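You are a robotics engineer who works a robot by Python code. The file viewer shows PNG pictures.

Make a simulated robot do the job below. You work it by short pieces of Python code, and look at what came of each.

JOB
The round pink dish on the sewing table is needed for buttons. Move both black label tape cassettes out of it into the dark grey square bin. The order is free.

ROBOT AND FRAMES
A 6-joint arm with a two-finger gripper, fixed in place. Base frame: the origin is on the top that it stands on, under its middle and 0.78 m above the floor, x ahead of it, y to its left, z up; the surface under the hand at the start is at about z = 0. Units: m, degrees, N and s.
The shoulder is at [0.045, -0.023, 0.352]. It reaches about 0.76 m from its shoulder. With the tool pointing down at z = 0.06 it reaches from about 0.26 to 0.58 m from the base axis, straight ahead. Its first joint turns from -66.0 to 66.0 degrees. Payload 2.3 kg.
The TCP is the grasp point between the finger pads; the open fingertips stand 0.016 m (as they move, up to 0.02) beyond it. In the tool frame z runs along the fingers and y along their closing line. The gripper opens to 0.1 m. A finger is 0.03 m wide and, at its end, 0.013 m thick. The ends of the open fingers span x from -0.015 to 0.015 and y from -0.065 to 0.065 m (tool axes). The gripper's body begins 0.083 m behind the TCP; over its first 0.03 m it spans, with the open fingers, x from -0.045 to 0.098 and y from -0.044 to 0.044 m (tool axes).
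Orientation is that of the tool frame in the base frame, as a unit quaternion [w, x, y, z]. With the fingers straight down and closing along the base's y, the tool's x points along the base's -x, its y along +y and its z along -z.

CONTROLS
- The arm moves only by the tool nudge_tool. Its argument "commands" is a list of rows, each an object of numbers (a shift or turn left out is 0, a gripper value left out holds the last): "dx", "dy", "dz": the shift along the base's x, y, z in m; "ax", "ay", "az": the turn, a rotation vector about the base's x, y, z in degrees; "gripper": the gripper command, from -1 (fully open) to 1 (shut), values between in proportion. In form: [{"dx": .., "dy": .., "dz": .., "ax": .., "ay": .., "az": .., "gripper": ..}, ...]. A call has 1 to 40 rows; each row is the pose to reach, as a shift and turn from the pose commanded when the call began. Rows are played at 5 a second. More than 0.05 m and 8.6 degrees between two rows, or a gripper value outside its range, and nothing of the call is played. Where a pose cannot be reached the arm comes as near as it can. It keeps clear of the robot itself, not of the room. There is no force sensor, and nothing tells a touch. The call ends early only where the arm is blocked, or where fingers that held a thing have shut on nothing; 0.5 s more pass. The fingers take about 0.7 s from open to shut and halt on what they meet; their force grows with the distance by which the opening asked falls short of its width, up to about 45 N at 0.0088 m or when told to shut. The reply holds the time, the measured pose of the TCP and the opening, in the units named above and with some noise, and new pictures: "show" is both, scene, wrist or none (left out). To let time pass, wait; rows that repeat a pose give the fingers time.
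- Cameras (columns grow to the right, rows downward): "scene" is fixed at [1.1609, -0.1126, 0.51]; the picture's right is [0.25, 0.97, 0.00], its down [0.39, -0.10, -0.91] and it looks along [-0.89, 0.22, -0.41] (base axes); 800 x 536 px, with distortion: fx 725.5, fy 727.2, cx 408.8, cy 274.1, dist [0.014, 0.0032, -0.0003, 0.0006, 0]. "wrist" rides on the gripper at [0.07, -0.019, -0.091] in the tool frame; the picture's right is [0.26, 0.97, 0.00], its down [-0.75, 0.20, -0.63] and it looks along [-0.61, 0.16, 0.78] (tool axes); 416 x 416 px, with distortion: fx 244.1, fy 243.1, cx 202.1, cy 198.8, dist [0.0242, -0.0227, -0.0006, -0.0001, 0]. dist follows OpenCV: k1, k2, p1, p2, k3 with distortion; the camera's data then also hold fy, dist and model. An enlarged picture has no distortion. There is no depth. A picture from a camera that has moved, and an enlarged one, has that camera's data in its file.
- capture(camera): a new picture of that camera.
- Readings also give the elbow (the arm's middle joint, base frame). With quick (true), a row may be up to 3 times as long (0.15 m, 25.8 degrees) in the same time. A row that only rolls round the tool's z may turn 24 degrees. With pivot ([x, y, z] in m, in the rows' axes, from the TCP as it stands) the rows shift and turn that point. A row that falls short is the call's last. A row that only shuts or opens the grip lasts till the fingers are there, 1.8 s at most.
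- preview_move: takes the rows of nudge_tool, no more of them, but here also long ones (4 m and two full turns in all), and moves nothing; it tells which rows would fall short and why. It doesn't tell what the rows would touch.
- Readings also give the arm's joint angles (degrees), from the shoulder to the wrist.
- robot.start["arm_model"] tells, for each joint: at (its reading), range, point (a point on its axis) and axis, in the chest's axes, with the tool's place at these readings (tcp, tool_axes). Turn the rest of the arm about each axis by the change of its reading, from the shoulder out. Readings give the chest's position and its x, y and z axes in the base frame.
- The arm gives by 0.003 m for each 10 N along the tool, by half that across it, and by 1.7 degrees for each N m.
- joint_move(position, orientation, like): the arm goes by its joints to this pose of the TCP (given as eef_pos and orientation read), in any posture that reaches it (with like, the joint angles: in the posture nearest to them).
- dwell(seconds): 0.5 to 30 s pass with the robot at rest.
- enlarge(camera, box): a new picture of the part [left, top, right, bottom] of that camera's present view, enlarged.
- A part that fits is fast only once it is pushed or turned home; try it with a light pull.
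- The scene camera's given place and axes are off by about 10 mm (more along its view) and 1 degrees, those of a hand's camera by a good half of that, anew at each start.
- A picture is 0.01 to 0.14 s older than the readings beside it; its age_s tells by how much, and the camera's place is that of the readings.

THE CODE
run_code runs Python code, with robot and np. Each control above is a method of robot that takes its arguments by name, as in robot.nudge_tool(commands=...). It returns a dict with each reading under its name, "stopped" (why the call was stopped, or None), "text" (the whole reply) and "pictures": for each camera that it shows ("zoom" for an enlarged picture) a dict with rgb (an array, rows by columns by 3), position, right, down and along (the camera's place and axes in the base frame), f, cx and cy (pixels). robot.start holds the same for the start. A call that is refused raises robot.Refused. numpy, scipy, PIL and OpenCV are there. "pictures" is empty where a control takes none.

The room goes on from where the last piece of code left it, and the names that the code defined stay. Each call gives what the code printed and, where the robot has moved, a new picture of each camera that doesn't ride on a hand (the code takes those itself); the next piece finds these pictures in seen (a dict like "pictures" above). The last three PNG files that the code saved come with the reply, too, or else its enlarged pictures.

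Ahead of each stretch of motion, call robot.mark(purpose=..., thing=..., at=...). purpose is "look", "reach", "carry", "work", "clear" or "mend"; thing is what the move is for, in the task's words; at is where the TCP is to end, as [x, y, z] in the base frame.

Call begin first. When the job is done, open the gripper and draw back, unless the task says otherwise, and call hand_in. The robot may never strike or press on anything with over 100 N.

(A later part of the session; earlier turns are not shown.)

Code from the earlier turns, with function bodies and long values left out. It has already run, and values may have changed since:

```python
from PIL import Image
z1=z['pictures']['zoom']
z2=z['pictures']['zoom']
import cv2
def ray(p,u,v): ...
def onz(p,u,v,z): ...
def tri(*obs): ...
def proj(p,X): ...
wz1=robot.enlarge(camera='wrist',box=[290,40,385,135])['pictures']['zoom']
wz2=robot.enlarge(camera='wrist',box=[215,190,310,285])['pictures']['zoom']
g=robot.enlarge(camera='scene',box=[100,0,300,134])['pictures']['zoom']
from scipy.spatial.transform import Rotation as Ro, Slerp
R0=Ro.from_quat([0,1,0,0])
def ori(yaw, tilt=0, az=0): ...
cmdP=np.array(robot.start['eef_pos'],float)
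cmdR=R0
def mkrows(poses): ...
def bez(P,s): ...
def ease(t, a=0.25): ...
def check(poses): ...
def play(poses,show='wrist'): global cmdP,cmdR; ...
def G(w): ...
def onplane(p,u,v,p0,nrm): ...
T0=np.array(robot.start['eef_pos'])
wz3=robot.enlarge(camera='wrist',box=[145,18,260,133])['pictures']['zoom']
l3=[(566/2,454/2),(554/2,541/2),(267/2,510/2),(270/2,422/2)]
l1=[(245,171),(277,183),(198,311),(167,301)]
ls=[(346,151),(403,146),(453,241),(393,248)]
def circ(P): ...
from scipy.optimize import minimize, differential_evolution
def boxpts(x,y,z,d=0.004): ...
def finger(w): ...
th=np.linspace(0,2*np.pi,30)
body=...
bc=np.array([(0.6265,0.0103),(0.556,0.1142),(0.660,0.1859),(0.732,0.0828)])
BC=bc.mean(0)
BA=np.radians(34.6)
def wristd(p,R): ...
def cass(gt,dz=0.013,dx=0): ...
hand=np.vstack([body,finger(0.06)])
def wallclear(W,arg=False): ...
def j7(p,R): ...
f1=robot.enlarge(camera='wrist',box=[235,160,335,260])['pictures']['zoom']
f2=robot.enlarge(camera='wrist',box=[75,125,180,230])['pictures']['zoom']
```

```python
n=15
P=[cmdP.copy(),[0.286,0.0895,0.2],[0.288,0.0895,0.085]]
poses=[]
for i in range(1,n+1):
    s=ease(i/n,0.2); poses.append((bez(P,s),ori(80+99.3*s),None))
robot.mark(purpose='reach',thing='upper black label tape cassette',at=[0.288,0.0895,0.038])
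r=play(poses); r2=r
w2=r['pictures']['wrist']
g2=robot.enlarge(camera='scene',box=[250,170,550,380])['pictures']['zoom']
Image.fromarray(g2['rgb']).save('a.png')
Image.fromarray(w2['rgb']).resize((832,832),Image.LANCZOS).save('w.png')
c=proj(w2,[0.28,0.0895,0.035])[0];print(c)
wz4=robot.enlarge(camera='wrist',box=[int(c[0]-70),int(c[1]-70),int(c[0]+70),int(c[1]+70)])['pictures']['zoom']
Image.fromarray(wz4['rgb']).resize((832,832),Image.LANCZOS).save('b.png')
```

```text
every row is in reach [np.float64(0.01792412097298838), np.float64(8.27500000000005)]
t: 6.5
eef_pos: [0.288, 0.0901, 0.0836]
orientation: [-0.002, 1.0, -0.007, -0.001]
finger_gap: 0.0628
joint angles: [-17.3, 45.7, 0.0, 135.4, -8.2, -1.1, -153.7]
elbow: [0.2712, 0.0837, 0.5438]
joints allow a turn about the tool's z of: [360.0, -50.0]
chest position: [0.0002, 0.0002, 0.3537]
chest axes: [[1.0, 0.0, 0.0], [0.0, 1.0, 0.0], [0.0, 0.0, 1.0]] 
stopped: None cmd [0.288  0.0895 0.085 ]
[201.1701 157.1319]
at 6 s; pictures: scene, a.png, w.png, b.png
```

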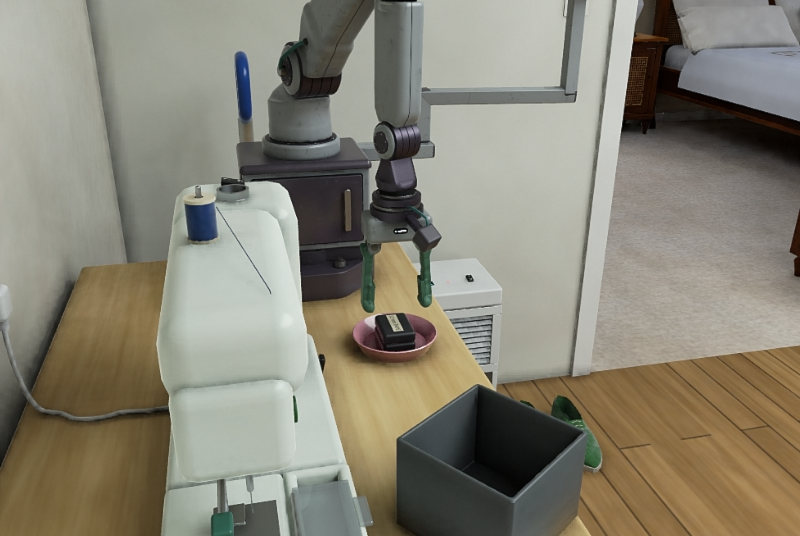

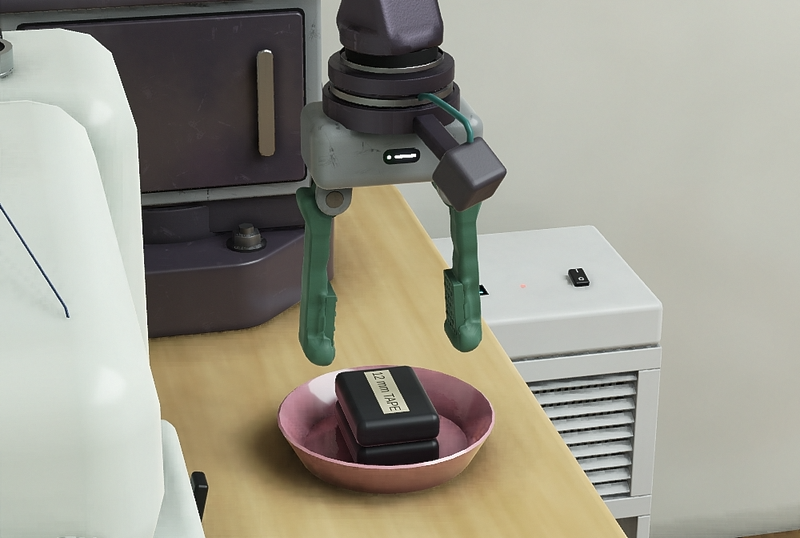

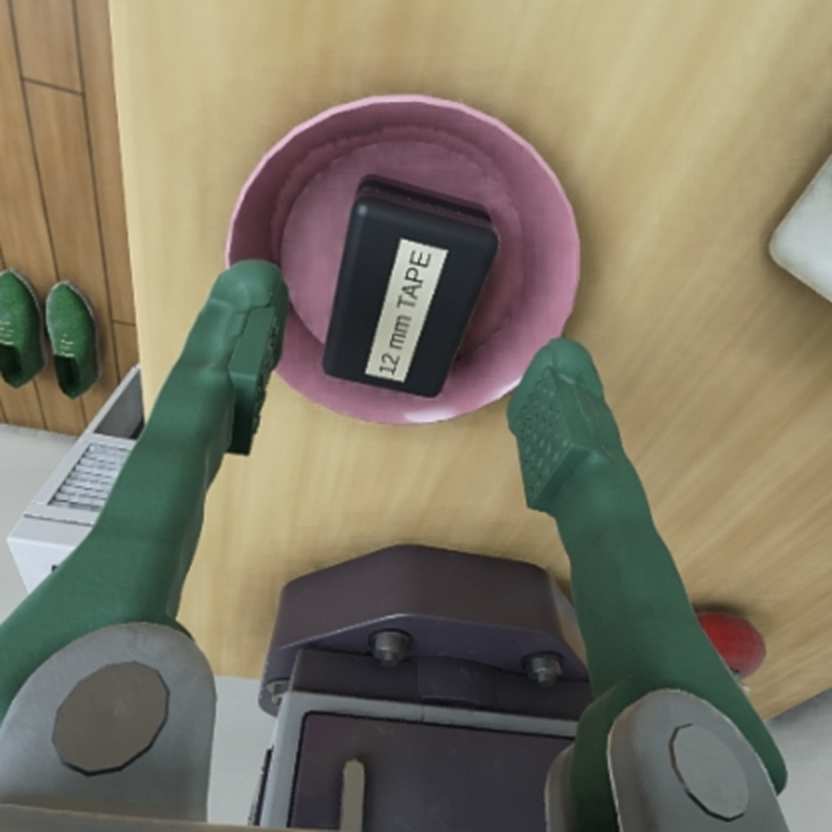

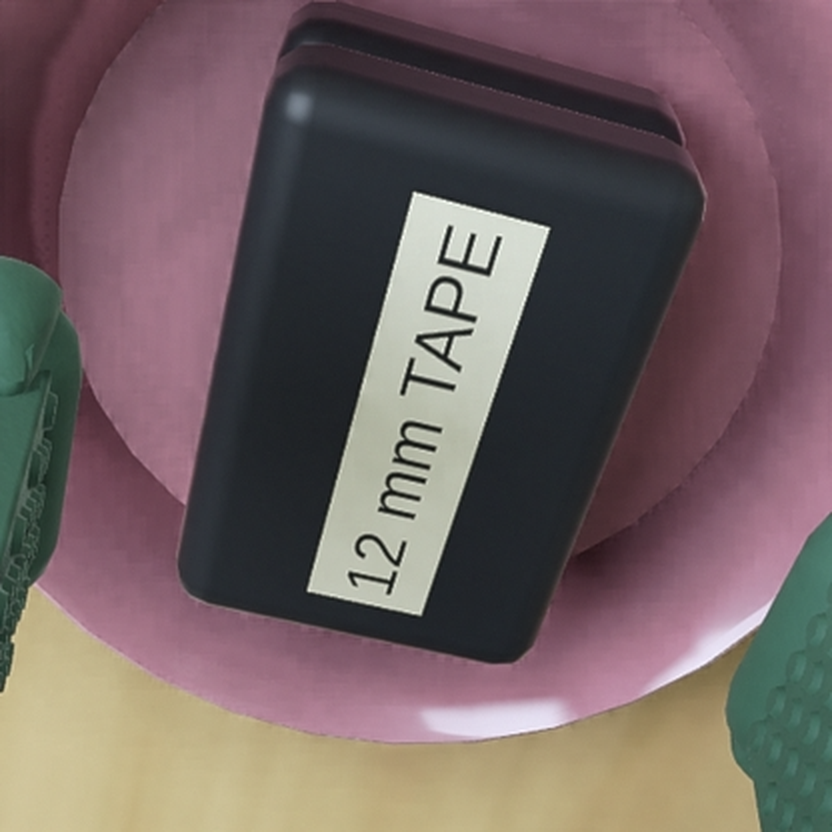

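```python
from scipy.optimize import least_squares
l4=[(421/2,616/2),(307/2,592/2),(413/2,191/2),(551/2,227/2)]
for a,b,c in zip(l4,l3,ls): print(tri((wz4,*a),(wz3,*b))[0],tri((wz4,*a),(z1,*c))[0],onz(wz4,*a,0.0356))
def corr(p,e):
    M=np.c_[p['right'],p['down'],p['along']]; q=dict(p)
    q['position']=p['position']+M@e[:3]; M2=M@Ro.from_rotvec(e[3:]).as_matrix()
    q['right'],q['down'],q['along']=M2.T; return q
def RQ(r): 
    q=r['orientation']; return Ro.from_quat([q[1],q[2],q[3],q[0]])
binS=[(98,240),(347,73),(683,221),(455,436)];binW=[(70,240),(316,184),(344,328),(127,372)]
def rect(c,a,hx,hy,z):
    cs_,sn=np.cos(a),np.sin(a)
    return np.array([[c[0]+sx*hx*cs_-sy*hy*sn,c[1]+sx*hx*sn+sy*hy*cs_,z] for sx,sy in((-1,-1),(-1,1),(1,1),(1,-1))])
def res(v):
    es,ew=v[:6],v[6:12]; L=rect(v[12:14],v[14],v[15],v[16],v[17]); B=rect(v[18:20],v[20],v[21],v[21],v[22]); B0=B*[1,1,0]
    px,py,pz=v[23:26]
    o=[es[:3]/[0.007,0.007,0.012],es[3:]/0.012,ew[:3]/0.004,ew[3:]/0.007]
    def ob(p,e,X,uv,s): 
        q=corr(p,e); X=np.atleast_2d(X); dep=(X-q['position'])@q['along']
        o.append(((proj(q,X)-np.array(uv))*dep[:,None]/p['f']/s).ravel())
    ob(z1,es,L,ls,0.0005);ob(wz1,ew,L,l1,0.002);ob(wz3,ew,L,l3,0.0015);ob(wz4,ew,L,l4,0.001)
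    ob(z2,es,B,binS,0.001);ob(wz2,ew,B,binW,0.002);ob(z2,es,B0[[0,2]],[(98,499),(652,474)],0.001);ob(wz2,ew,B0[1],[(270,57)],0.002)
    ob(g,es,R0.apply([[-px,-py,pz],[-px,py,pz]])+T0,[(207,30),(457,30)],0.0008)
    ob(g2,es,RQ(r2).apply([[px,py,pz]])+r2['eef_pos'],[(334,199)],0.0008)
    ob(w2,ew,RQ(r2).apply([[px,-py,pz],[px,py,pz]])+r2['eef_pos'],[(111/2,717/2),(710/2,771/2)],0.0008)
    ob(g,es,R0.apply([[0,-0.058,0.016],[0,0.058,0.016]])+T0,[(155,381),(580,368)],0.0015)
    o.append([(px-0.011)/0.002])
    return np.concatenate(o)
v0=np.r_[np.zeros(12),0.28,0.09,0,0.025,0.007,0.0356,BC,BA,0.063,0.1,0.011,0.0324,-0.075]
s=least_squares(res,v0,x_scale=0.01);v=s.x
sd=np.sqrt(np.diag(np.linalg.inv(s.jac.T@s.jac)))
print(v[:6],v[6:12]);print('label',v[12:18],sd[12:18]);print('bin',v[18:23],sd[18:23],v[23:],'cost',s.cost,len(s.fun))
ES,EW=v[:6].copy(),v[6:12].copy()
q=corr(wz4,EW)
for uv in [(225,320),(628,410)]: print(onz(q,uv[0]/2,uv[1]/2,v[17]-0.004))
for z in (0.002,0.004,0.006):
    print(z,circ([onz(q,u/2,w_/2,z) for u,w_ in [(60,240),(778,240),(150,470),(680,490),(110,70),(730,70)]]),circ([onz(corr(wz3,EW),u/2,w_/2,z) for u,w_ in [(420,143),(169,420),(662,420),(410,681),(240,603),(590,603)]]))
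```

```text
[0.2537 0.0824 0.0353] [0.2523 0.0827 0.0324] [0.2539 0.0824 0.0356]
[0.2537 0.0965 0.0353] [0.2516 0.0969 0.0315] [0.254  0.0965 0.0356]
[0.3039 0.096  0.0345] [0.3036 0.0965 0.0327] [0.3044 0.096  0.0356]
[0.3039 0.0818 0.0351] [0.3037 0.0822 0.033 ] [0.3042 0.0818 0.0356]
[-0.0022  0.0031 -0.0049  0.0064  0.0008 -0.0096] [-0.0007  0.0007 -0.0009  0.0019  0.0043 -0.01  ]
label [0.2796 0.0893 0.001  0.0251 0.0071 0.0364] [0.0006 0.0004 0.0093 0.0003 0.0002 0.0012]
bin [0.6411 0.1    0.6129 0.0639 0.0997] [0.0017 0.0017 0.0067 0.0003 0.001 ] [ 0.0114  0.0322 -0.0763] cost 4.200855745165845 81
[0.2842 0.1121 0.0324]
[0.2851 0.0668 0.0324]
0.002 (array([0.278 , 0.0891]), np.float64(0.04583100946075989)) (array([0.2795, 0.089 ]), np.float64(0.04576159446177546))
0.004 (array([0.2789, 0.0893]), np.float64(0.04530502047361754)) (array([0.2795, 0.0886]), np.float64(0.045506273301937926))
0.006 (array([0.2798, 0.0895]), np.float64(0.04477903148647703)) (array([0.2796, 0.0881]), np.float64(0.045250952142102265))
at 6 s; pictures: none, as the robot has not moved
```

```python
n=5
P=[cmdP.copy(),[0.288,0.0888,0.0395]]
poses=[(bez(P,ease(i/n,0.3)),ori(179.3+0.4*i/n),None) for i in range(1,n+1)]
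poses.append((poses[-1][0],poses[-1][1],1.0))
robot.mark(purpose='reach',thing='upper black label tape cassette',at=[0.288,0.0893,0.039])
r=play(poses); r3=r
w3=r['pictures']['wrist']
g3=robot.enlarge(camera='scene',box=[330,280,464,370])['pictures']['zoom']
Image.fromarray(g3['rgb']).save('a.png')
Image.fromarray(w3['rgb']).resize((832,832),Image.LANCZOS).save('w.png')
```

```text
every row is in reach [np.float64(0.01300153837051599), np.float64(0.08000000000002051)]
t: 8.7
eef_pos: [0.2889, 0.0902, 0.0397]
orientation: [-0.001, 1.0, -0.004, -0.002]
finger_gap: 0.0458
joint angles: [-17.2, 56.0, 0.0, 132.0, -1.0, -7.9, -161.3]
elbow: [0.2963, 0.0908, 0.4994]
joints allow a turn about the tool's z of: [330.0, -10.0]
chest position: [0.0002, 0.0002, 0.3537]
chest axes: [[1.0, 0.0, 0.0], [0.0, 1.0, 0.0], [0.0, 0.0, 1.0]] 
stopped: None cmd [0.288  0.0888 0.0395]
at 9 s; pictures: scene, a.png, w.png
```

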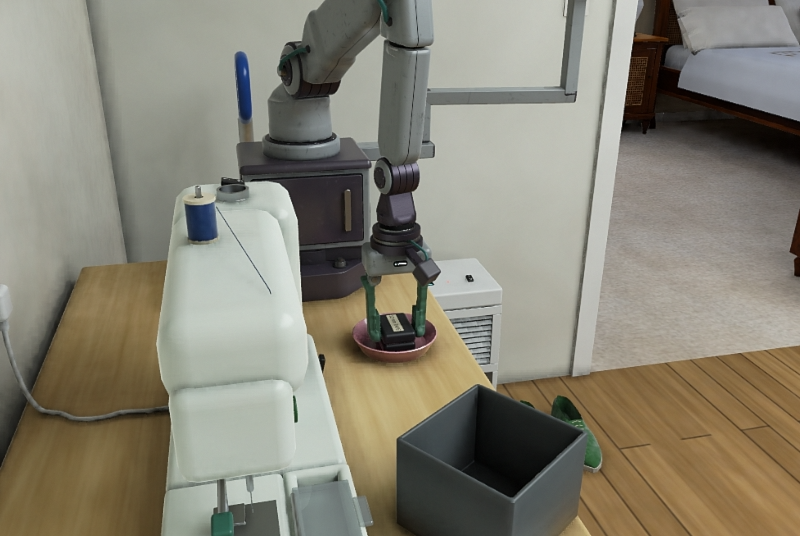

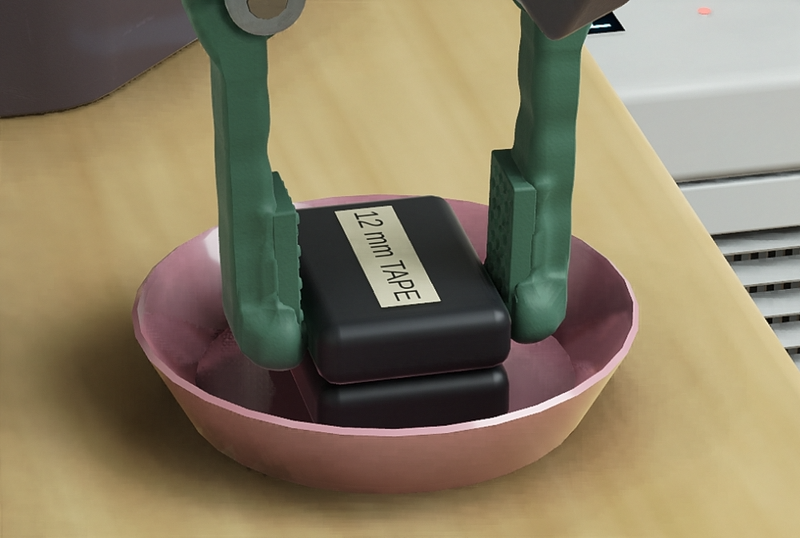

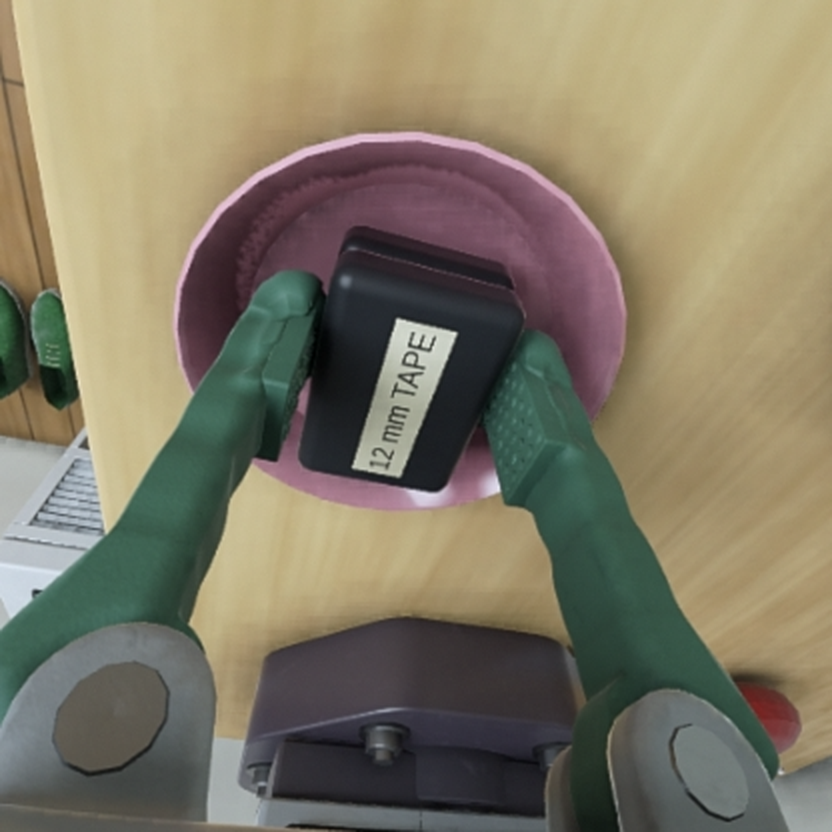

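```python
BC=np.array([0.6415,0.0995]);BA=np.radians(35.0)
def arclen(P,n,a=0.2):
    ss=np.linspace(0,1,400);pp=np.array([bez(P,s) for s in ss]);L=np.r_[0,np.cumsum(np.linalg.norm(np.diff(pp,axis=0),axis=1))];L/=L[-1]
    return [(bez(P,np.interp(ease(i/n,a),L,ss)),ease(i/n,a)) for i in range(1,n+1)]
def sm(s,a,b):
    t=np.clip((s-a)/(b-a),0,1); return t*t*(3-2*t)
P=[cmdP.copy(),[0.286,0.0888,0.16],[0.29,0.089,0.24],[0.60,0.098,0.24],[0.635,0.099,0.15]]
poses=[(p,ori(179.7-0.5*s,22*sm(s,0.25,1),5),None) for p,s in arclen(P,16)]
cs1=cass(0,0.012,-0.009)
for p,R,_ in poses: 
    W=R.apply(cs1)+p; print(p,round(W[:,2].min(),3),round(j7(p,R)),round(wristd(p,R),3))
robot.mark(purpose='carry',thing='upper black label tape cassette',at=[0.647,0.099,0.045])
r=play(poses); r4=r
w4=r['pictures']['wrist']
g4=robot.enlarge(camera='scene',box=[330,220,660,536])['pictures']['zoom']
Image.fromarray(g4['rgb']).save('a.png')
Image.fromarray(w4['rgb']).resize((832,832),Image.LANCZOS).save('w.png')
```

```text
[0.2879 0.0888 0.0453] 0.025 17 0.269
[0.2878 0.0888 0.0629] 0.043 17 0.263
[0.2893 0.0889 0.0921] 0.072 -163 0.257
[0.2972 0.0891 0.1283] 0.108 -163 0.261
[0.3159 0.0897 0.1604] 0.14 -164 0.279
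[0.3447 0.0905 0.184 ] 0.163 -164 0.306
[0.3789 0.0915 0.1991] 0.177 -165 0.334
[0.4152 0.0926 0.2078] 0.183 -165 0.361
[0.4524 0.0937 0.2116] 0.185 -166 0.385
[0.4897 0.0948 0.2114] 0.182 -166 0.409
[0.5269 0.0959 0.2075] 0.176 -166 0.432
[0.5634 0.0969 0.1993] 0.166 -167 0.457
[0.5979 0.0979 0.1857] 0.151 -167 0.482
[0.6218 0.0986 0.1691] 0.134 -168 0.501
[0.6325 0.0989 0.1553] 0.12 -168 0.511
[0.635 0.099 0.15 ] 0.115 -168 0.513
every row is in reach [np.float64(0.03739079655564496), np.float64(3.4237977173395975)]
t: 12.2
eef_pos: [0.6353, 0.0985, 0.1497]
orientation: [-0.02, 0.982, -0.006, 0.19]
finger_gap: 0.0458
joint angles: [-9.4, 68.7, 0.0, 48.6, -2.3, 40.8, -168.3]
elbow: [0.3314, 0.0545, 0.4339]
joints allow a turn about the tool's z of: [340.0, 0.0]
chest position: [0.0002, 0.0002, 0.3537]
chest axes: [[1.0, 0.0, 0.0], [0.0, 1.0, 0.0], [0.0, 0.0, 1.0]] 
stopped: None cmd [0.635 0.099 0.15 ]
at 12 s; pictures: scene, a.png, w.png
```

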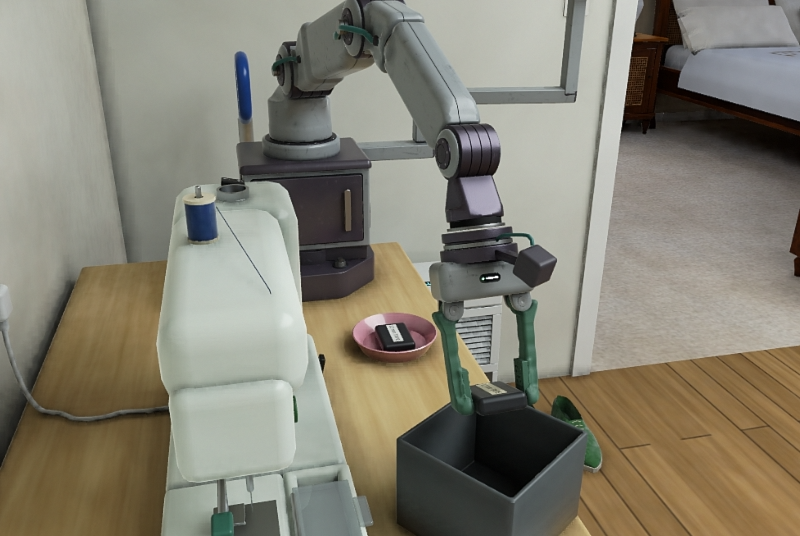

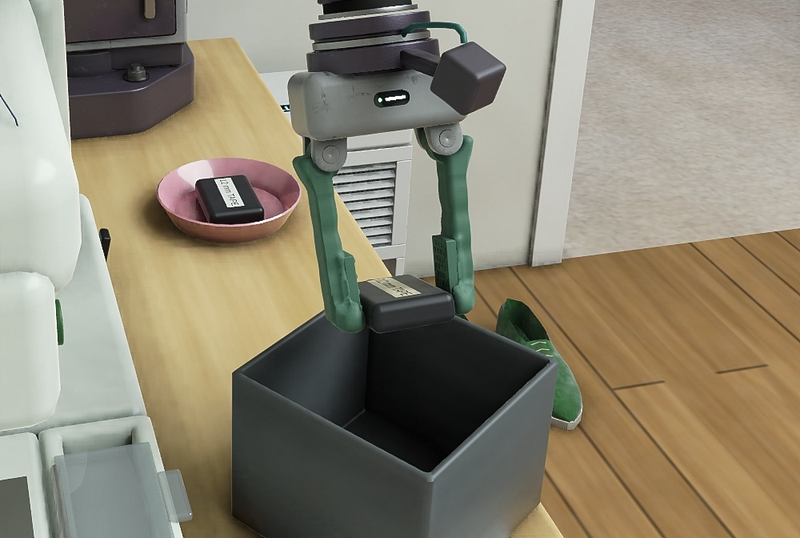

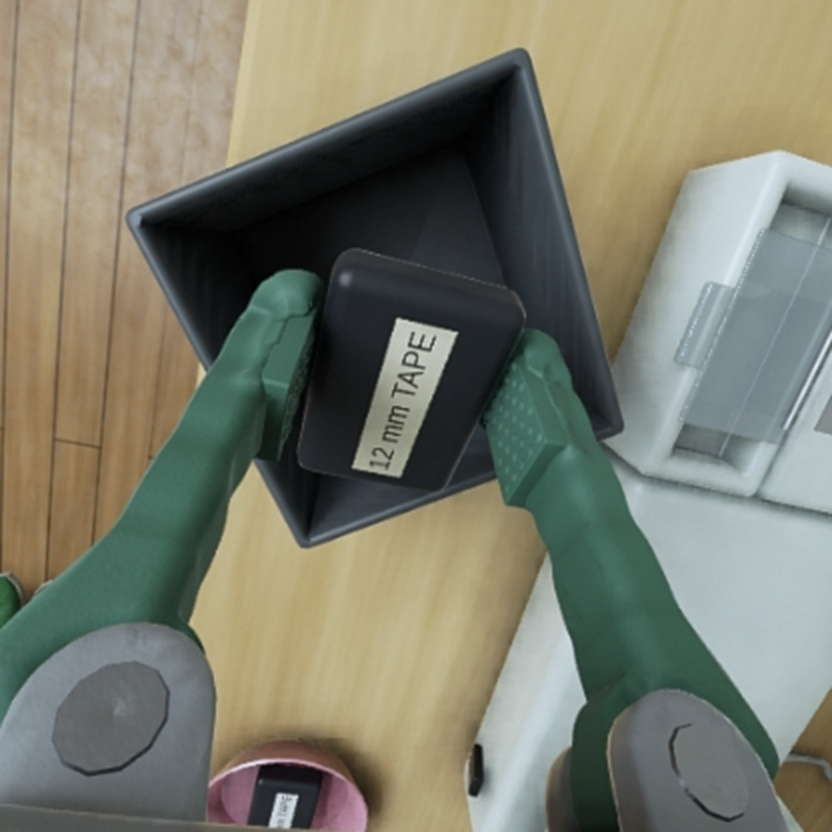

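```python
bin4=[(624/2,431/2),(303/2,549/2),(125/2,213/2),(526/2,46/2)]
def res2(v):
    es,ew=v[:6],v[6:12]; B=rect(v[18:20],v[20],v[21],v[21],v[22]);px,py,pz=v[23:26]
    o=[res(v)]
    def ob(p,e,X,uv,s): 
        q=corr(p,e); X=np.atleast_2d(X); dep=(X-q['position'])@q['along']
        o.append(((proj(q,X)-np.array(uv))*dep[:,None]/p['f']/s).ravel())
    ob(w4,ew,B-[0,0,0.001],bin4,0.001)
    ob(g4,es,RQ(r4).apply([[px,py,pz],[px,-py,pz]])+r4['eef_pos'],[(330,155),(447,139)],0.0008)
    return np.concatenate(o)
s=least_squares(res2,v,x_scale=0.01);v=s.x
sd=np.sqrt(np.diag(np.linalg.inv(s.jac.T@s.jac)))
print(v[:6],v[6:12]);print('label',v[12:18],sd[12:18]);print('bin',v[18:23],sd[18:23],v[23:],'cost',s.cost,len(s.fun))
ES,EW=v[:6].copy(),v[6:12].copy();BC=v[18:20].copy();BA=v[20]
def binxy(X):
    q=np.array(X)[:2]-BC;c,s=np.cos(BA),np.sin(BA);return np.array([q[0]*c+q[1]*s,-q[0]*s+q[1]*c])
q=corr(w4,EW)
print([binxy(onz(q,a/2,b/2,0.098)) for a,b in [(609,425),(308,535),(143,223),(517,66)]])
for z in (0,0.004,0.008): print(z,binxy(onz(q,457/2,144/2,z)),binxy(onz(corr(z2,ES),337,307,z)))
hand=np.vstack([body,finger(0.056)]);allp=np.vstack([hand,cs1])
for z in (0.040,0.042,0.044,0.046):
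    def f(u):
        p=np.array([u[0],u[1],z]);R=ori(*u[2:]); j=j7(p,R); j=j-360 if j>0 else j
        return -wallclear(R.apply(allp)+p)+5*max(0,wristd(p,R)-0.538)+0.01*max(0,-170-j)
    o=differential_evolution(f,[(0.6,0.69),(0.06,0.14),(150,200),(10,40),(-60,60)],seed=1,maxiter=90,tol=1e-4,polish=False)
    u=o.x;R=ori(*u[2:]);p=np.array([u[0],u[1],z]);W=R.apply(cs1)+p
    print(z,u,round(-o.fun,4),'low',W[:,2].min().round(4),'com',W.mean(0),round(j7(p,R),1),[round(wallclear(R.apply(q)+p),4) for q in (body,finger(0.056),cs1)])
```

```text
[-0.004   0.0006 -0.0044  0.0038  0.0026 -0.0102] [-0.0006  0.0006 -0.0007  0.0017  0.0046 -0.011 ]
label [0.2795 0.0893 0.0007 0.025  0.0071 0.0361] [0.0006 0.0004 0.0086 0.0003 0.0002 0.0011]
bin [0.6405 0.1    0.6114 0.0638 0.0999] [0.0008 0.0005 0.0041 0.0003 0.0009] [ 0.0118  0.0322 -0.076 ] cost 6.437856036702417 93
[array([-0.0595, -0.0589]), array([-0.059 ,  0.0598]), array([0.0601, 0.0604]), array([ 0.0605, -0.06  ])]
0 [ 0.0584 -0.0576] [-0.0639  0.0654]
0.004 [ 0.058  -0.0567] [-0.061   0.0611]
0.008 [ 0.0575 -0.0559] [-0.0581  0.0568]
0.04 [  0.6547   0.096  166.7109  25.8081  -9.3732] 0.0021 low 0.003 com [0.652  0.0971 0.0253] -146.5 [np.float64(0.0021), np.float64(0.0021), np.float64(0.0087)]
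0.042 [  0.6418   0.0962 181.8947  20.141    1.2516] 0.0044 low 0.0087 com [0.6375 0.096  0.0276] -170.0 [np.float64(0.0044), np.float64(0.0044), np.float64(0.0124)]
0.044 [  0.6434   0.0971 181.3775  20.49     2.4954] 0.0059 low 0.0104 com [0.6392 0.0971 0.0296] -169.9 [np.float64(0.0059), np.float64(0.0059), np.float64(0.0144)]
0.046 [  0.6448   0.0993 180.3834  20.7831   5.3344] 0.0072 low 0.0117 com [0.6406 0.0996 0.0316] -170.0 [np.float64(0.0072), np.float64(0.0072), np.float64(0.0171)]
at 12 s; pictures: none, as the robot has not moved
```

```python
for p,o_ in [([0.648,0.0955,0.042],(180.5,22,0)),([0.646,0.096,0.042],(181,21.5,1)),([0.648,0.0955,0.041],(181.5,22,0)),([0.652,0.0945,0.042],(182,23.5,-1))]:
    R=ori(*o_);p=np.array(p);W=R.apply(cs1)+p
    print(p,o_,[round(wallclear(R.apply(q)+p),4) for q in (body,finger(0.058),cs1)],W[:,2].min().round(4),W.mean(0),round(j7(p,R),1),round(wristd(p,R),4))
```

```text
[0.648  0.0955 0.042 ] (180.5, 22, 0) [np.float64(0.0021), np.float64(0.0013), np.float64(0.0139)] 0.0076 [0.6442 0.0954 0.0275] -167.7 0.5384
[0.646 0.096 0.042] (181, 21.5, 1) [np.float64(0.0027), np.float64(0.0028), np.float64(0.0156)] 0.008 [0.642  0.0959 0.0275] -168.7 0.5379
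[0.648  0.0955 0.041 ] (181.5, 22, 0) [np.float64(0.0011), np.float64(0.0011), np.float64(0.014)] 0.0065 [0.6442 0.0953 0.0265] -168.7 0.5386
[0.652  0.0945 0.042 ] (182, 23.5, -1) [np.float64(0.0004), np.float64(-0.0022), np.float64(0.0108)] 0.0064 [0.6485 0.0941 0.0274] -168.2 0.5378
at 12 s; pictures: none, as the robot has not moved
```

```python
goal=np.array([0.6424,0.0971,0.043]);og=np.array([181.2,20.4,2]);o0=np.array([179.2,22,5])
P=[cmdP.copy(),[0.643,0.098,0.11],goal]
poses=[(p,ori(*(o0+(og-o0)*s)),None) for p,s in arclen(P,8,0.3)]
for p,R,_ in poses: print(p,[round(wallclear(R.apply(q)+p),4) for q in (body,finger(0.056),cs1)],round(j7(p,R),1),round(wristd(p,R),4))
robot.mark(purpose='carry',thing='upper black label tape cassette',at=goal.tolist())
r=play(poses); r5=r
w5=r['pictures']['wrist']
g5=robot.enlarge(camera='scene',box=[380,320,610,500])['pictures']['zoom']
Image.fromarray(g5['rgb']).save('a.png')
Image.fromarray(w5['rgb']).resize((832,832),Image.LANCZOS).save('w.png')
```

```text
[0.6358 0.0989 0.1461] [np.float64(0.1057), np.float64(0.0324), np.float64(0.0187)] -168.2 0.5141
[0.6377 0.0986 0.1342] [np.float64(0.0942), np.float64(0.0233), np.float64(0.0154)] -168.3 0.517
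[0.6398 0.0983 0.1158] [np.float64(0.0762), np.float64(0.0127), np.float64(0.0127)] -168.5 0.5211
[0.6413 0.0979 0.0967] [np.float64(0.0575), np.float64(0.0081), np.float64(0.0135)] -168.7 0.5253
[0.6421 0.0976 0.0775] [np.float64(0.0388), np.float64(0.0073), np.float64(0.0138)] -168.9 0.5295
[0.6424 0.0973 0.059 ] [np.float64(0.0207), np.float64(0.0068), np.float64(0.0138)] -169.2 0.5337
[0.6424 0.0972 0.047 ] [np.float64(0.0089), np.float64(0.0066), np.float64(0.0136)] -169.4 0.5366
[0.6424 0.0971 0.043 ] [np.float64(0.005), np.float64(0.0048), np.float64(0.0136)] -169.5 0.5376
every row is in reach [np.float64(0.019186589269129157), np.float64(0.5242006426266433)]
t: 14.3
eef_pos: [0.642, 0.0981, 0.0436]
orientation: [-0.004, 0.984, 0.009, 0.177]
finger_gap: 0.0458
joint angles: [-9.5, 89.0, 0.0, 28.2, -4.0, 42.6, -169.0]
elbow: [0.3431, 0.0599, 0.331]
joints allow a turn about the tool's z of: [340.0, 0.0]
chest position: [0.0002, 0.0002, 0.3537]
chest axes: [[1.0, 0.0, 0.0], [0.0, 1.0, 0.0], [0.0, 0.0, 1.0]] 
stopped: None cmd [0.6424 0.0971 0.043 ]
at 14 s; pictures: scene, a.png, w.png
```

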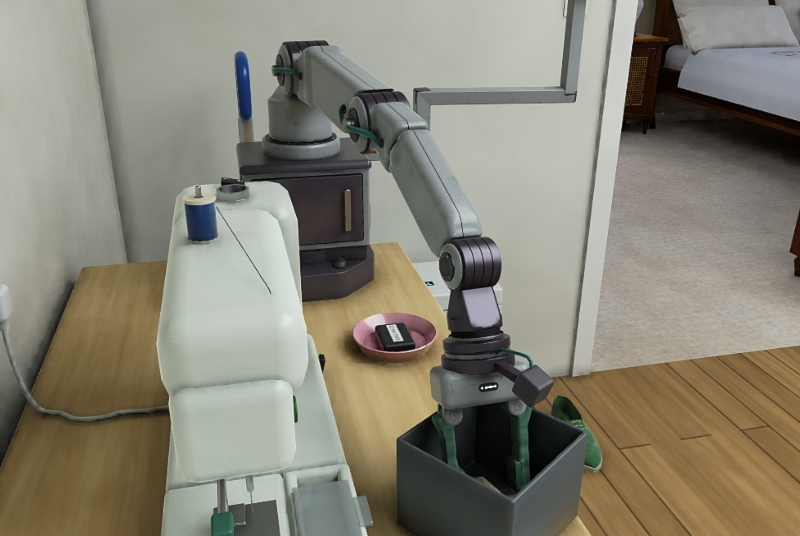

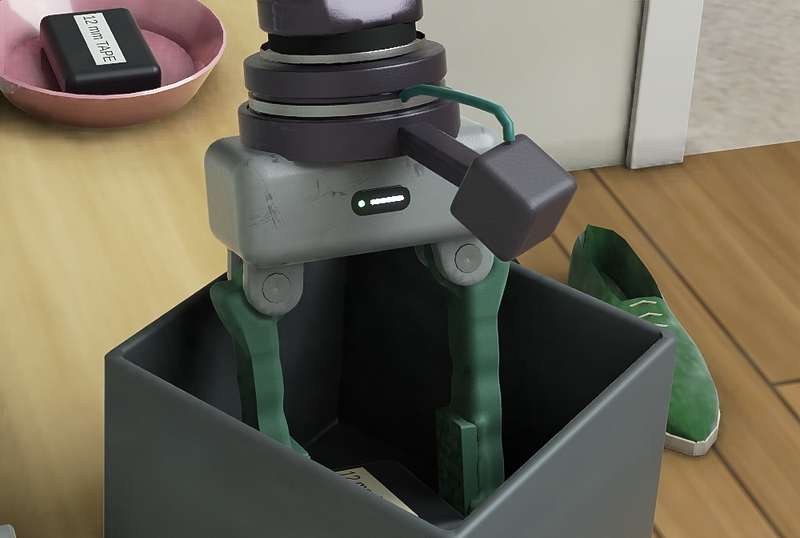

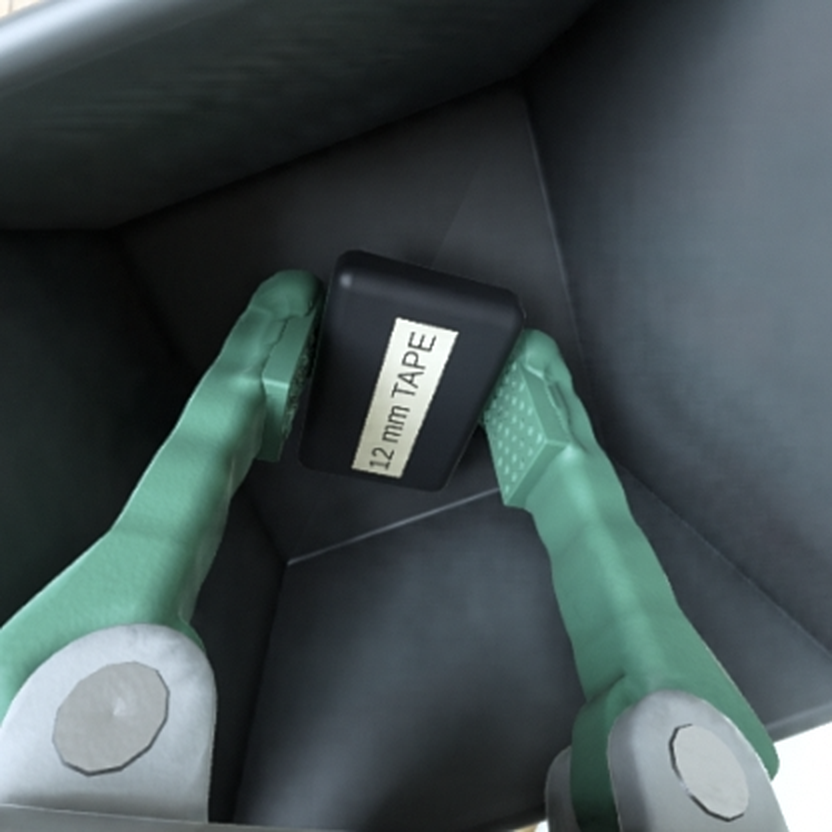

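```python
robot.mark(purpose='clear',thing='upper black label tape cassette',at=cmdP.tolist())
r=play([(cmdP.copy(),cmdR,G(0.056))]); r6=r
w6=r['pictures']['wrist']
Image.fromarray(w6['rgb']).resize((832,832),Image.LANCZOS).save('w.png')
z3=robot.enlarge(camera='scene',box=[335,290,455,380])['pictures']['zoom']
Image.fromarray(z3['rgb']).save('a.png')
```

```text
every row is in reach [0, 0]
t: 14.8
eef_pos: [0.6421, 0.0983, 0.0436]
orientation: [-0.004, 0.984, 0.009, 0.177]
finger_gap: 0.0565
joint angles: [-9.5, 89.1, 0.0, 28.1, -4.0, 42.7, -169.0]
elbow: [0.3431, 0.0599, 0.331]
joints allow a turn about the tool's z of: [340.0, 0.0]
chest position: [0.0002, 0.0002, 0.3537]
chest axes: [[1.0, 0.0, 0.0], [0.0, 1.0, 0.0], [0.0, 0.0, 1.0]] 
stopped: None cmd [0.6424 0.0971 0.043 ]
at 15 s; pictures: scene, w.png, a.png
```

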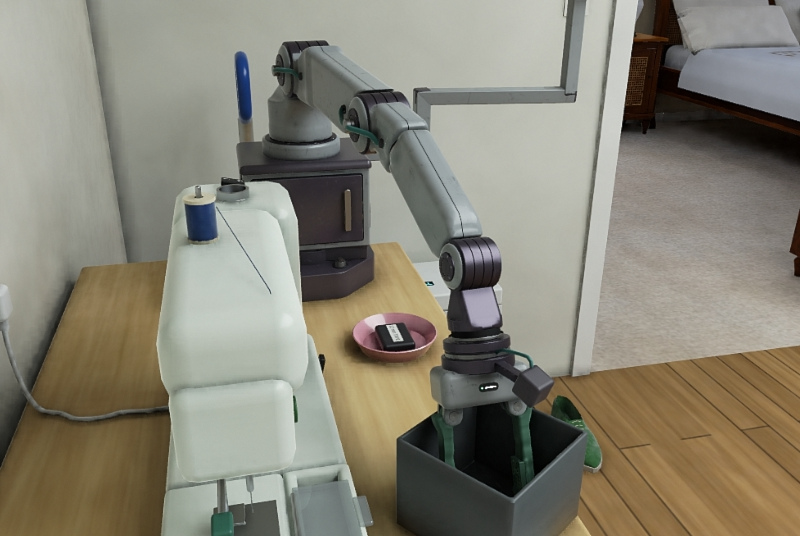

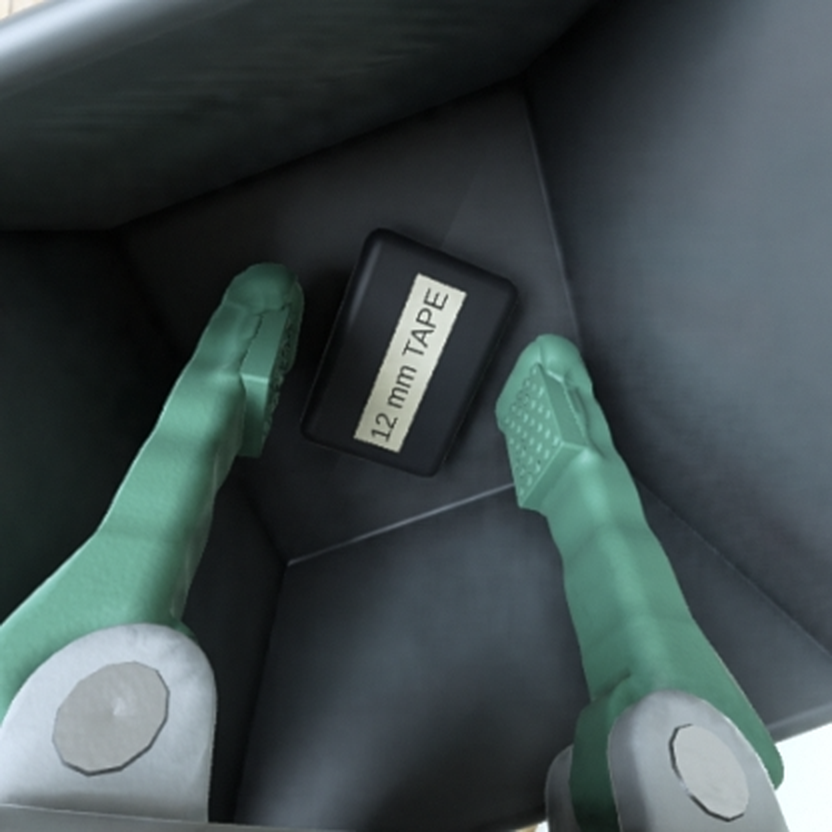

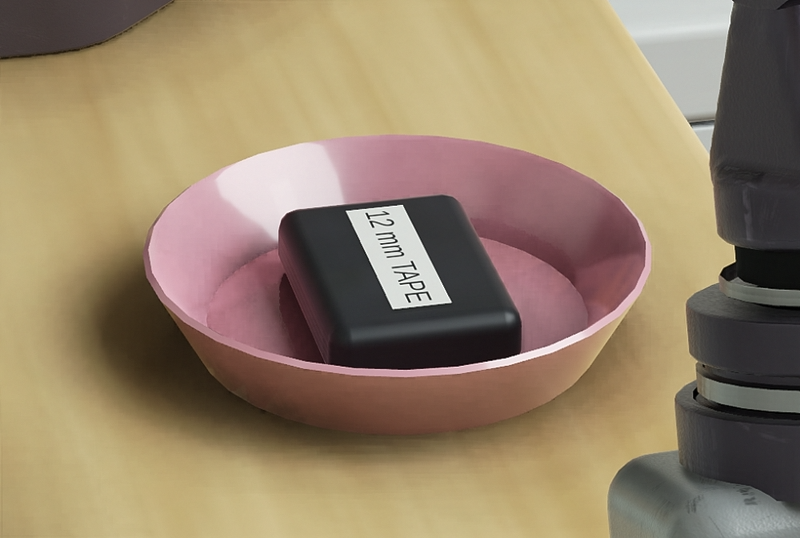

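```python
ls2=[(346,210),(403,205),(451,303),(392,309)]
for z in (0.019,0.020,0.021): 
    L=np.array([onz(corr(z3,ES),*a,z) for a in ls2]);print(z,L.mean(0),np.degrees(np.arctan2(*((L[2]+L[3]-L[0]-L[1])[[1,0]]))))
L=np.array([onz(corr(z1,ES),*a,0.0361) for a in ls]);print(L.mean(0),np.degrees(np.arctan2(*((L[2]+L[3]-L[0]-L[1])[[1,0]]))))
for z in (0.019,0.021):
    L=np.array([onz(corr(w6,EW),a/2,b/2,z) for a,b in [(399,453),(354,437),(418,273),(467,293)]]);d=(L[2]+L[3]-L[0]-L[1])/2
    print('in bin',L.mean(0),np.linalg.norm(d),np.degrees(np.arctan2(d[1],d[0])))
P=[cmdP.copy(),[0.648,0.098,0.15],[0.645,0.098,0.26],[0.47,0.094,0.20],[0.279,0.0888,0.22],[0.276,0.0888,0.13],[0.277,0.0888,0.065]]
def radaz(p): return np.degrees(np.arctan2(p[1],p[0]))
poses=[]
for p,s in arclen(P,20,0.2):
    k=sm(s,0.18,0.7); az=2+(radaz(p)-2)*k; az*=1-0.5*sm(s,0.92,1)
    poses.append((p,ori(181.2-1.4*k,20.4+(8-20.4)*k,az),G(0.056+0.003*(s>0.4))))
for p,R,_ in poses: print(p,[round(wallclear(R.apply(q)+p),4) for q in (body,finger(0.056))],round(j7(p,R),1))
print(j7([0.277,0.0888,0.027],ori(179.8,8,0)))
print(robot.preview_move(commands=mkrows(poses+[([0.277,0.0888,0.027],ori(179.8,8,0),None)]))['text'],check(poses))
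```

```text
0.019 [0.2777 0.0896 0.019 ] -0.25233667633692347
0.02 [0.2795 0.0892 0.02  ] -0.25233667633694185
0.021 [0.2813 0.0888 0.021 ] -0.25233667633689705
[0.2796 0.0893 0.0361] 0.12317762770930195
in bin [0.6416 0.0941 0.019 ] 0.05159913536301575 -5.6849915151373045
in bin [0.6421 0.0944 0.021 ] 0.05083586287159834 -5.68499151513729
[0.6426 0.0971 0.0473] [np.float64(0.0093), np.float64(0.0065)] -169.4
[0.6431 0.0972 0.0603] [np.float64(0.0223), np.float64(0.0063)] -169.4
[0.6433 0.0974 0.0818] [np.float64(0.0439), np.float64(0.0063)] -169.5
[0.6406 0.0975 0.1119] [np.float64(0.074), np.float64(0.0096)] -169.4
[0.6303 0.0974 0.1448] [np.float64(0.1068), np.float64(0.0293)] -169.1
[0.6093 0.097  0.1719] [np.float64(0.1347), np.float64(0.0482)] -168.6
[0.5798 0.0963 0.1896] [np.float64(0.154), np.float64(0.0654)] -168.2
[0.5467 0.0956 0.1992] [np.float64(0.1658), np.float64(0.075)] -168.0
[0.5124 0.0947 0.2034] [np.float64(0.1723), np.float64(0.0792)] -167.9
[0.4779 0.0939 0.2037] [np.float64(0.175), np.float64(0.0798)] -167.8
[0.4435 0.0931 0.201 ] [np.float64(0.1744), np.float64(0.0773)] -167.5
[0.4094 0.0922 0.1955] [np.float64(0.1703), np.float64(0.072)] -166.9
[0.3759 0.0914 0.1869] [np.float64(0.1625), np.float64(0.0636)] -166.1
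[0.3437 0.0905 0.1746] [np.float64(0.1502), np.float64(0.0512)] -165.0
[0.3141 0.0898 0.1569] [np.float64(0.1325), np.float64(0.0334)] -163.9
[0.2909 0.0892 0.1316] [np.float64(0.1072), np.float64(0.0081)] 17.2
[0.2797 0.0889 0.1037] [np.float64(0.0792), np.float64(-0.0199)] 17.7
[0.2771 0.0888 0.0823] [np.float64(0.0579), np.float64(-0.0409)] 16.0
[0.2769 0.0888 0.0693] [np.float64(0.045), np.float64(-0.0537)] 15.6
[0.277  0.0888 0.065 ] [np.float64(0.0407), np.float64(-0.058)] 15.6
14.65915838510846
every row is in reach [np.float64(0.034540209026205825), np.float64(2.2607603858232044)]
at 15 s; pictures: scene
```

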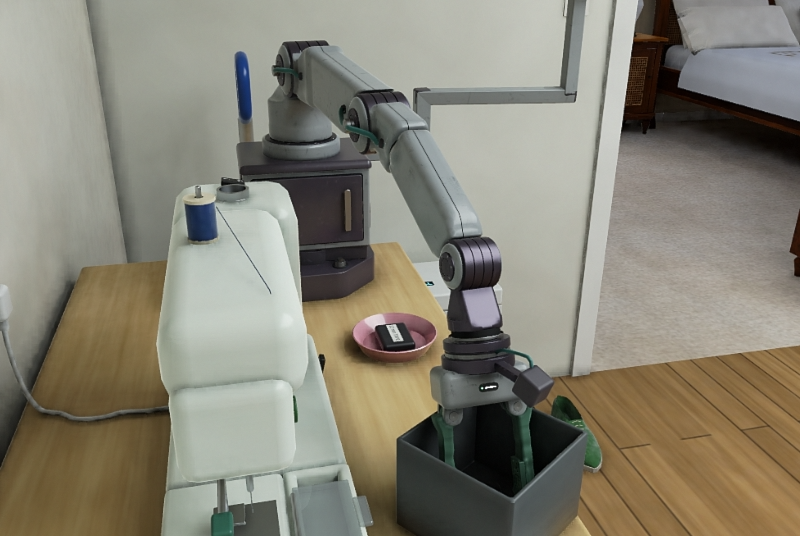

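```python
poses=[(p,R,None) for p,R,_ in poses]
robot.mark(purpose='reach',thing='lower black label tape cassette',at=[0.278,0.0892,0.027])
r=play(poses); r7=r
w7=r['pictures']['wrist']
g7=robot.enlarge(camera='scene',box=[330,280,464,370])['pictures']['zoom']
Image.fromarray(g7['rgb']).save('a.png')
im=cv2.resize(w7['rgb'],(832,832),interpolation=cv2.INTER_LANCZOS4)
for uv in proj(corr(w7,EW),rect([0.2795,0.0892],0,0.025,0.0071,0.020)): cv2.circle(im,tuple(int(round(x*2)) for x in uv),2,(255,0,0),-1)
Image.fromarray(im).save('w.png')
```

```text
every row is in reach [np.float64(0.034540209026205825), np.float64(2.2607603858232044)]
t: 19.2
eef_pos: [0.277, 0.0894, 0.0637]
orientation: [-0.011, 0.998, -0.001, 0.068]
finger_gap: 0.0565
joint angles: [-18.7, 51.3, 0.0, 143.2, 3.3, -22.3, -164.3]
elbow: [0.2814, 0.0963, 0.5196]
joints allow a turn about the tool's z of: [330.0, 0.0]
chest position: [0.0002, 0.0002, 0.3537]
chest axes: [[1.0, 0.0, 0.0], [0.0, 1.0, 0.0], [0.0, 0.0, 1.0]] 
stopped: None cmd [0.277  0.0888 0.065 ]
at 19 s; pictures: scene, a.png, w.png
```

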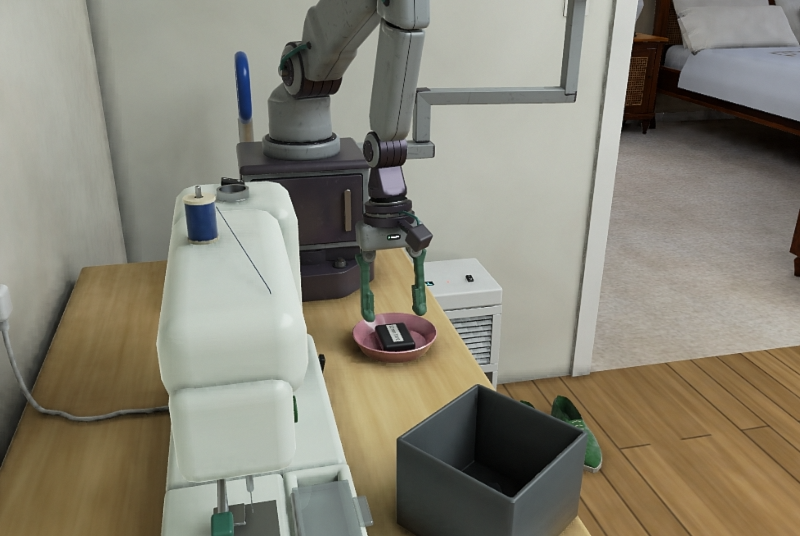

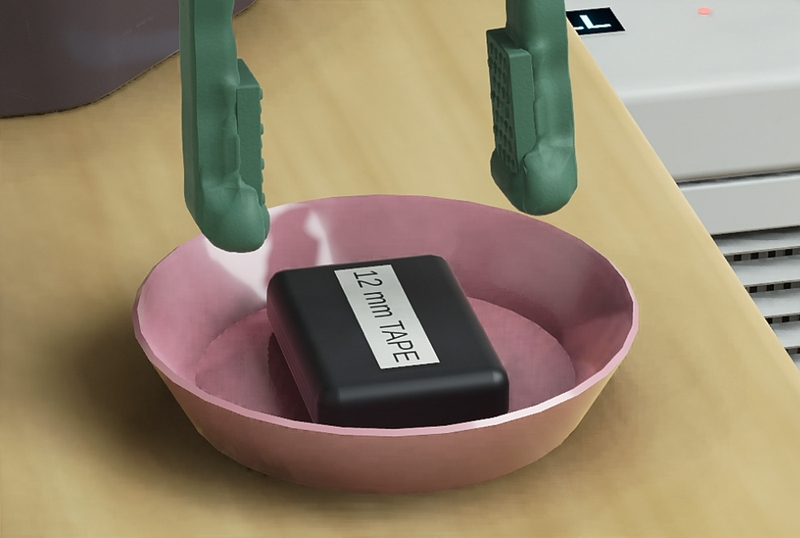

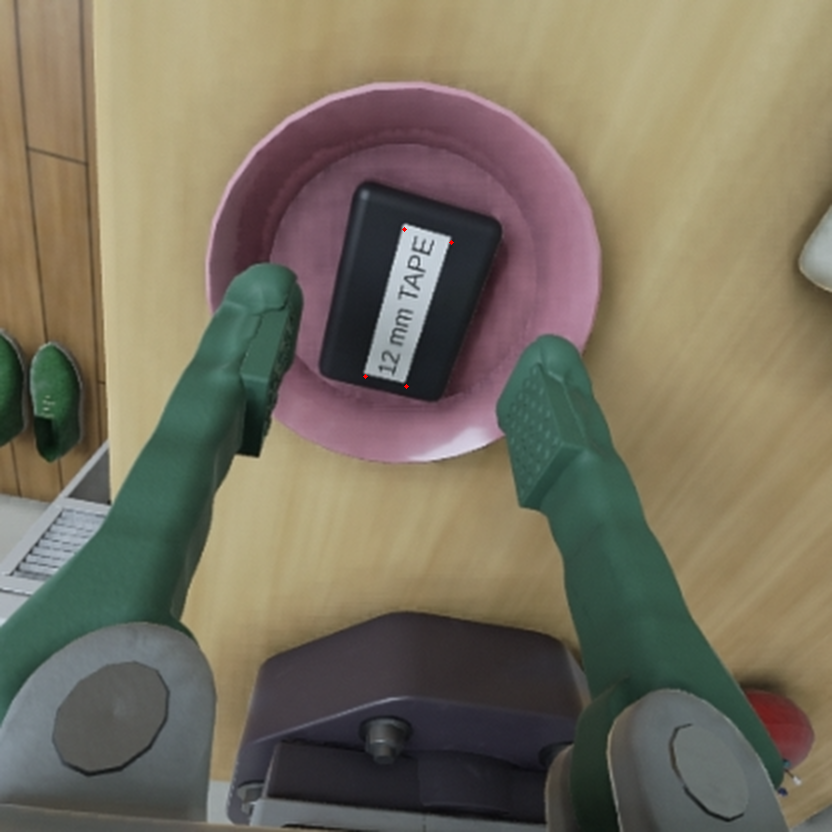

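```python
for pic,rr,uvs in ((g7,r7,[(243,252),(541,215)]),(g3,r3,[(272,370),(535,343)])):
    R=RQ(rr);T=np.array(rr['eef_pos']);nx=R.apply([1,0,0])
    for uv in uvs: print(R.inv().apply(onplane(corr(pic,ES),*uv,T+0.012*nx,nx)-T))
for a,b in zip([(406,382),(364,373),(404,224),(451,237)],ls2): print(tri((corr(w7,EW),a[0]/2,a[1]/2),(corr(z3,ES),*b))[0])
for a,b in zip([(402,478),(351,469),(397,317),(458,332)],[(334,210),(392,204),(440,301),(380,307)]): print(tri((corr(w3,EW),a[0]/2,a[1]/2),(corr(g3,ES),*b))[0])
```

```text
[0.012  0.0371 0.0175]
[ 0.012  -0.034   0.0176]
[0.012  0.0328 0.0189]
[ 0.012  -0.03    0.0195]
[0.2562 0.0822 0.0209]
[0.2555 0.0966 0.0202]
[0.3058 0.0964 0.0205]
[0.3059 0.0823 0.0206]
[0.255  0.0822 0.0365]
[0.2537 0.097  0.0357]
[0.306  0.0966 0.0365]
[0.3058 0.0823 0.0365]
at 19 s; pictures: none, as the robot has not moved
```

```python
az0=radaz(cmdP)*0.5
P=[cmdP.copy(),[0.279,0.0885,0.0273]]
poses=[(p,ori(179.8,8,az0*(1-s)),None) for p,s in arclen(P,5,0.3)]
poses.append((poses[-1][0],poses[-1][1],1.0))
robot.mark(purpose='reach',thing='lower black label tape cassette',at=[0.279,0.0892,0.027])
r=play(poses); r8=r
w8=r['pictures']['wrist']
g8=robot.enlarge(camera='scene',box=[330,280,464,370])['pictures']['zoom']
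Image.fromarray(g8['rgb']).save('a.png')
Image.fromarray(w8['rgb']).resize((832,832),Image.LANCZOS).save('w.png')
```

```text
every row is in reach [np.float64(0.010786915732516387), np.float64(0.3542281562666819)]
t: 21.3
eef_pos: [0.279, 0.0883, 0.0272]
orientation: [-0.003, 0.998, -0.001, 0.07]
finger_gap: 0.046
joint angles: [-19.2, 60.5, 0.0, 139.0, 5.3, -27.2, -165.4]
elbow: [0.3011, 0.1083, 0.4771]
joints allow a turn about the tool's z of: [330.0, 0.0]
chest position: [0.0002, 0.0002, 0.3537]
chest axes: [[1.0, 0.0, 0.0], [0.0, 1.0, 0.0], [0.0, 0.0, 1.0]] 
stopped: None cmd [0.279  0.0885 0.0273]
at 21 s; pictures: scene, a.png, w.png
```

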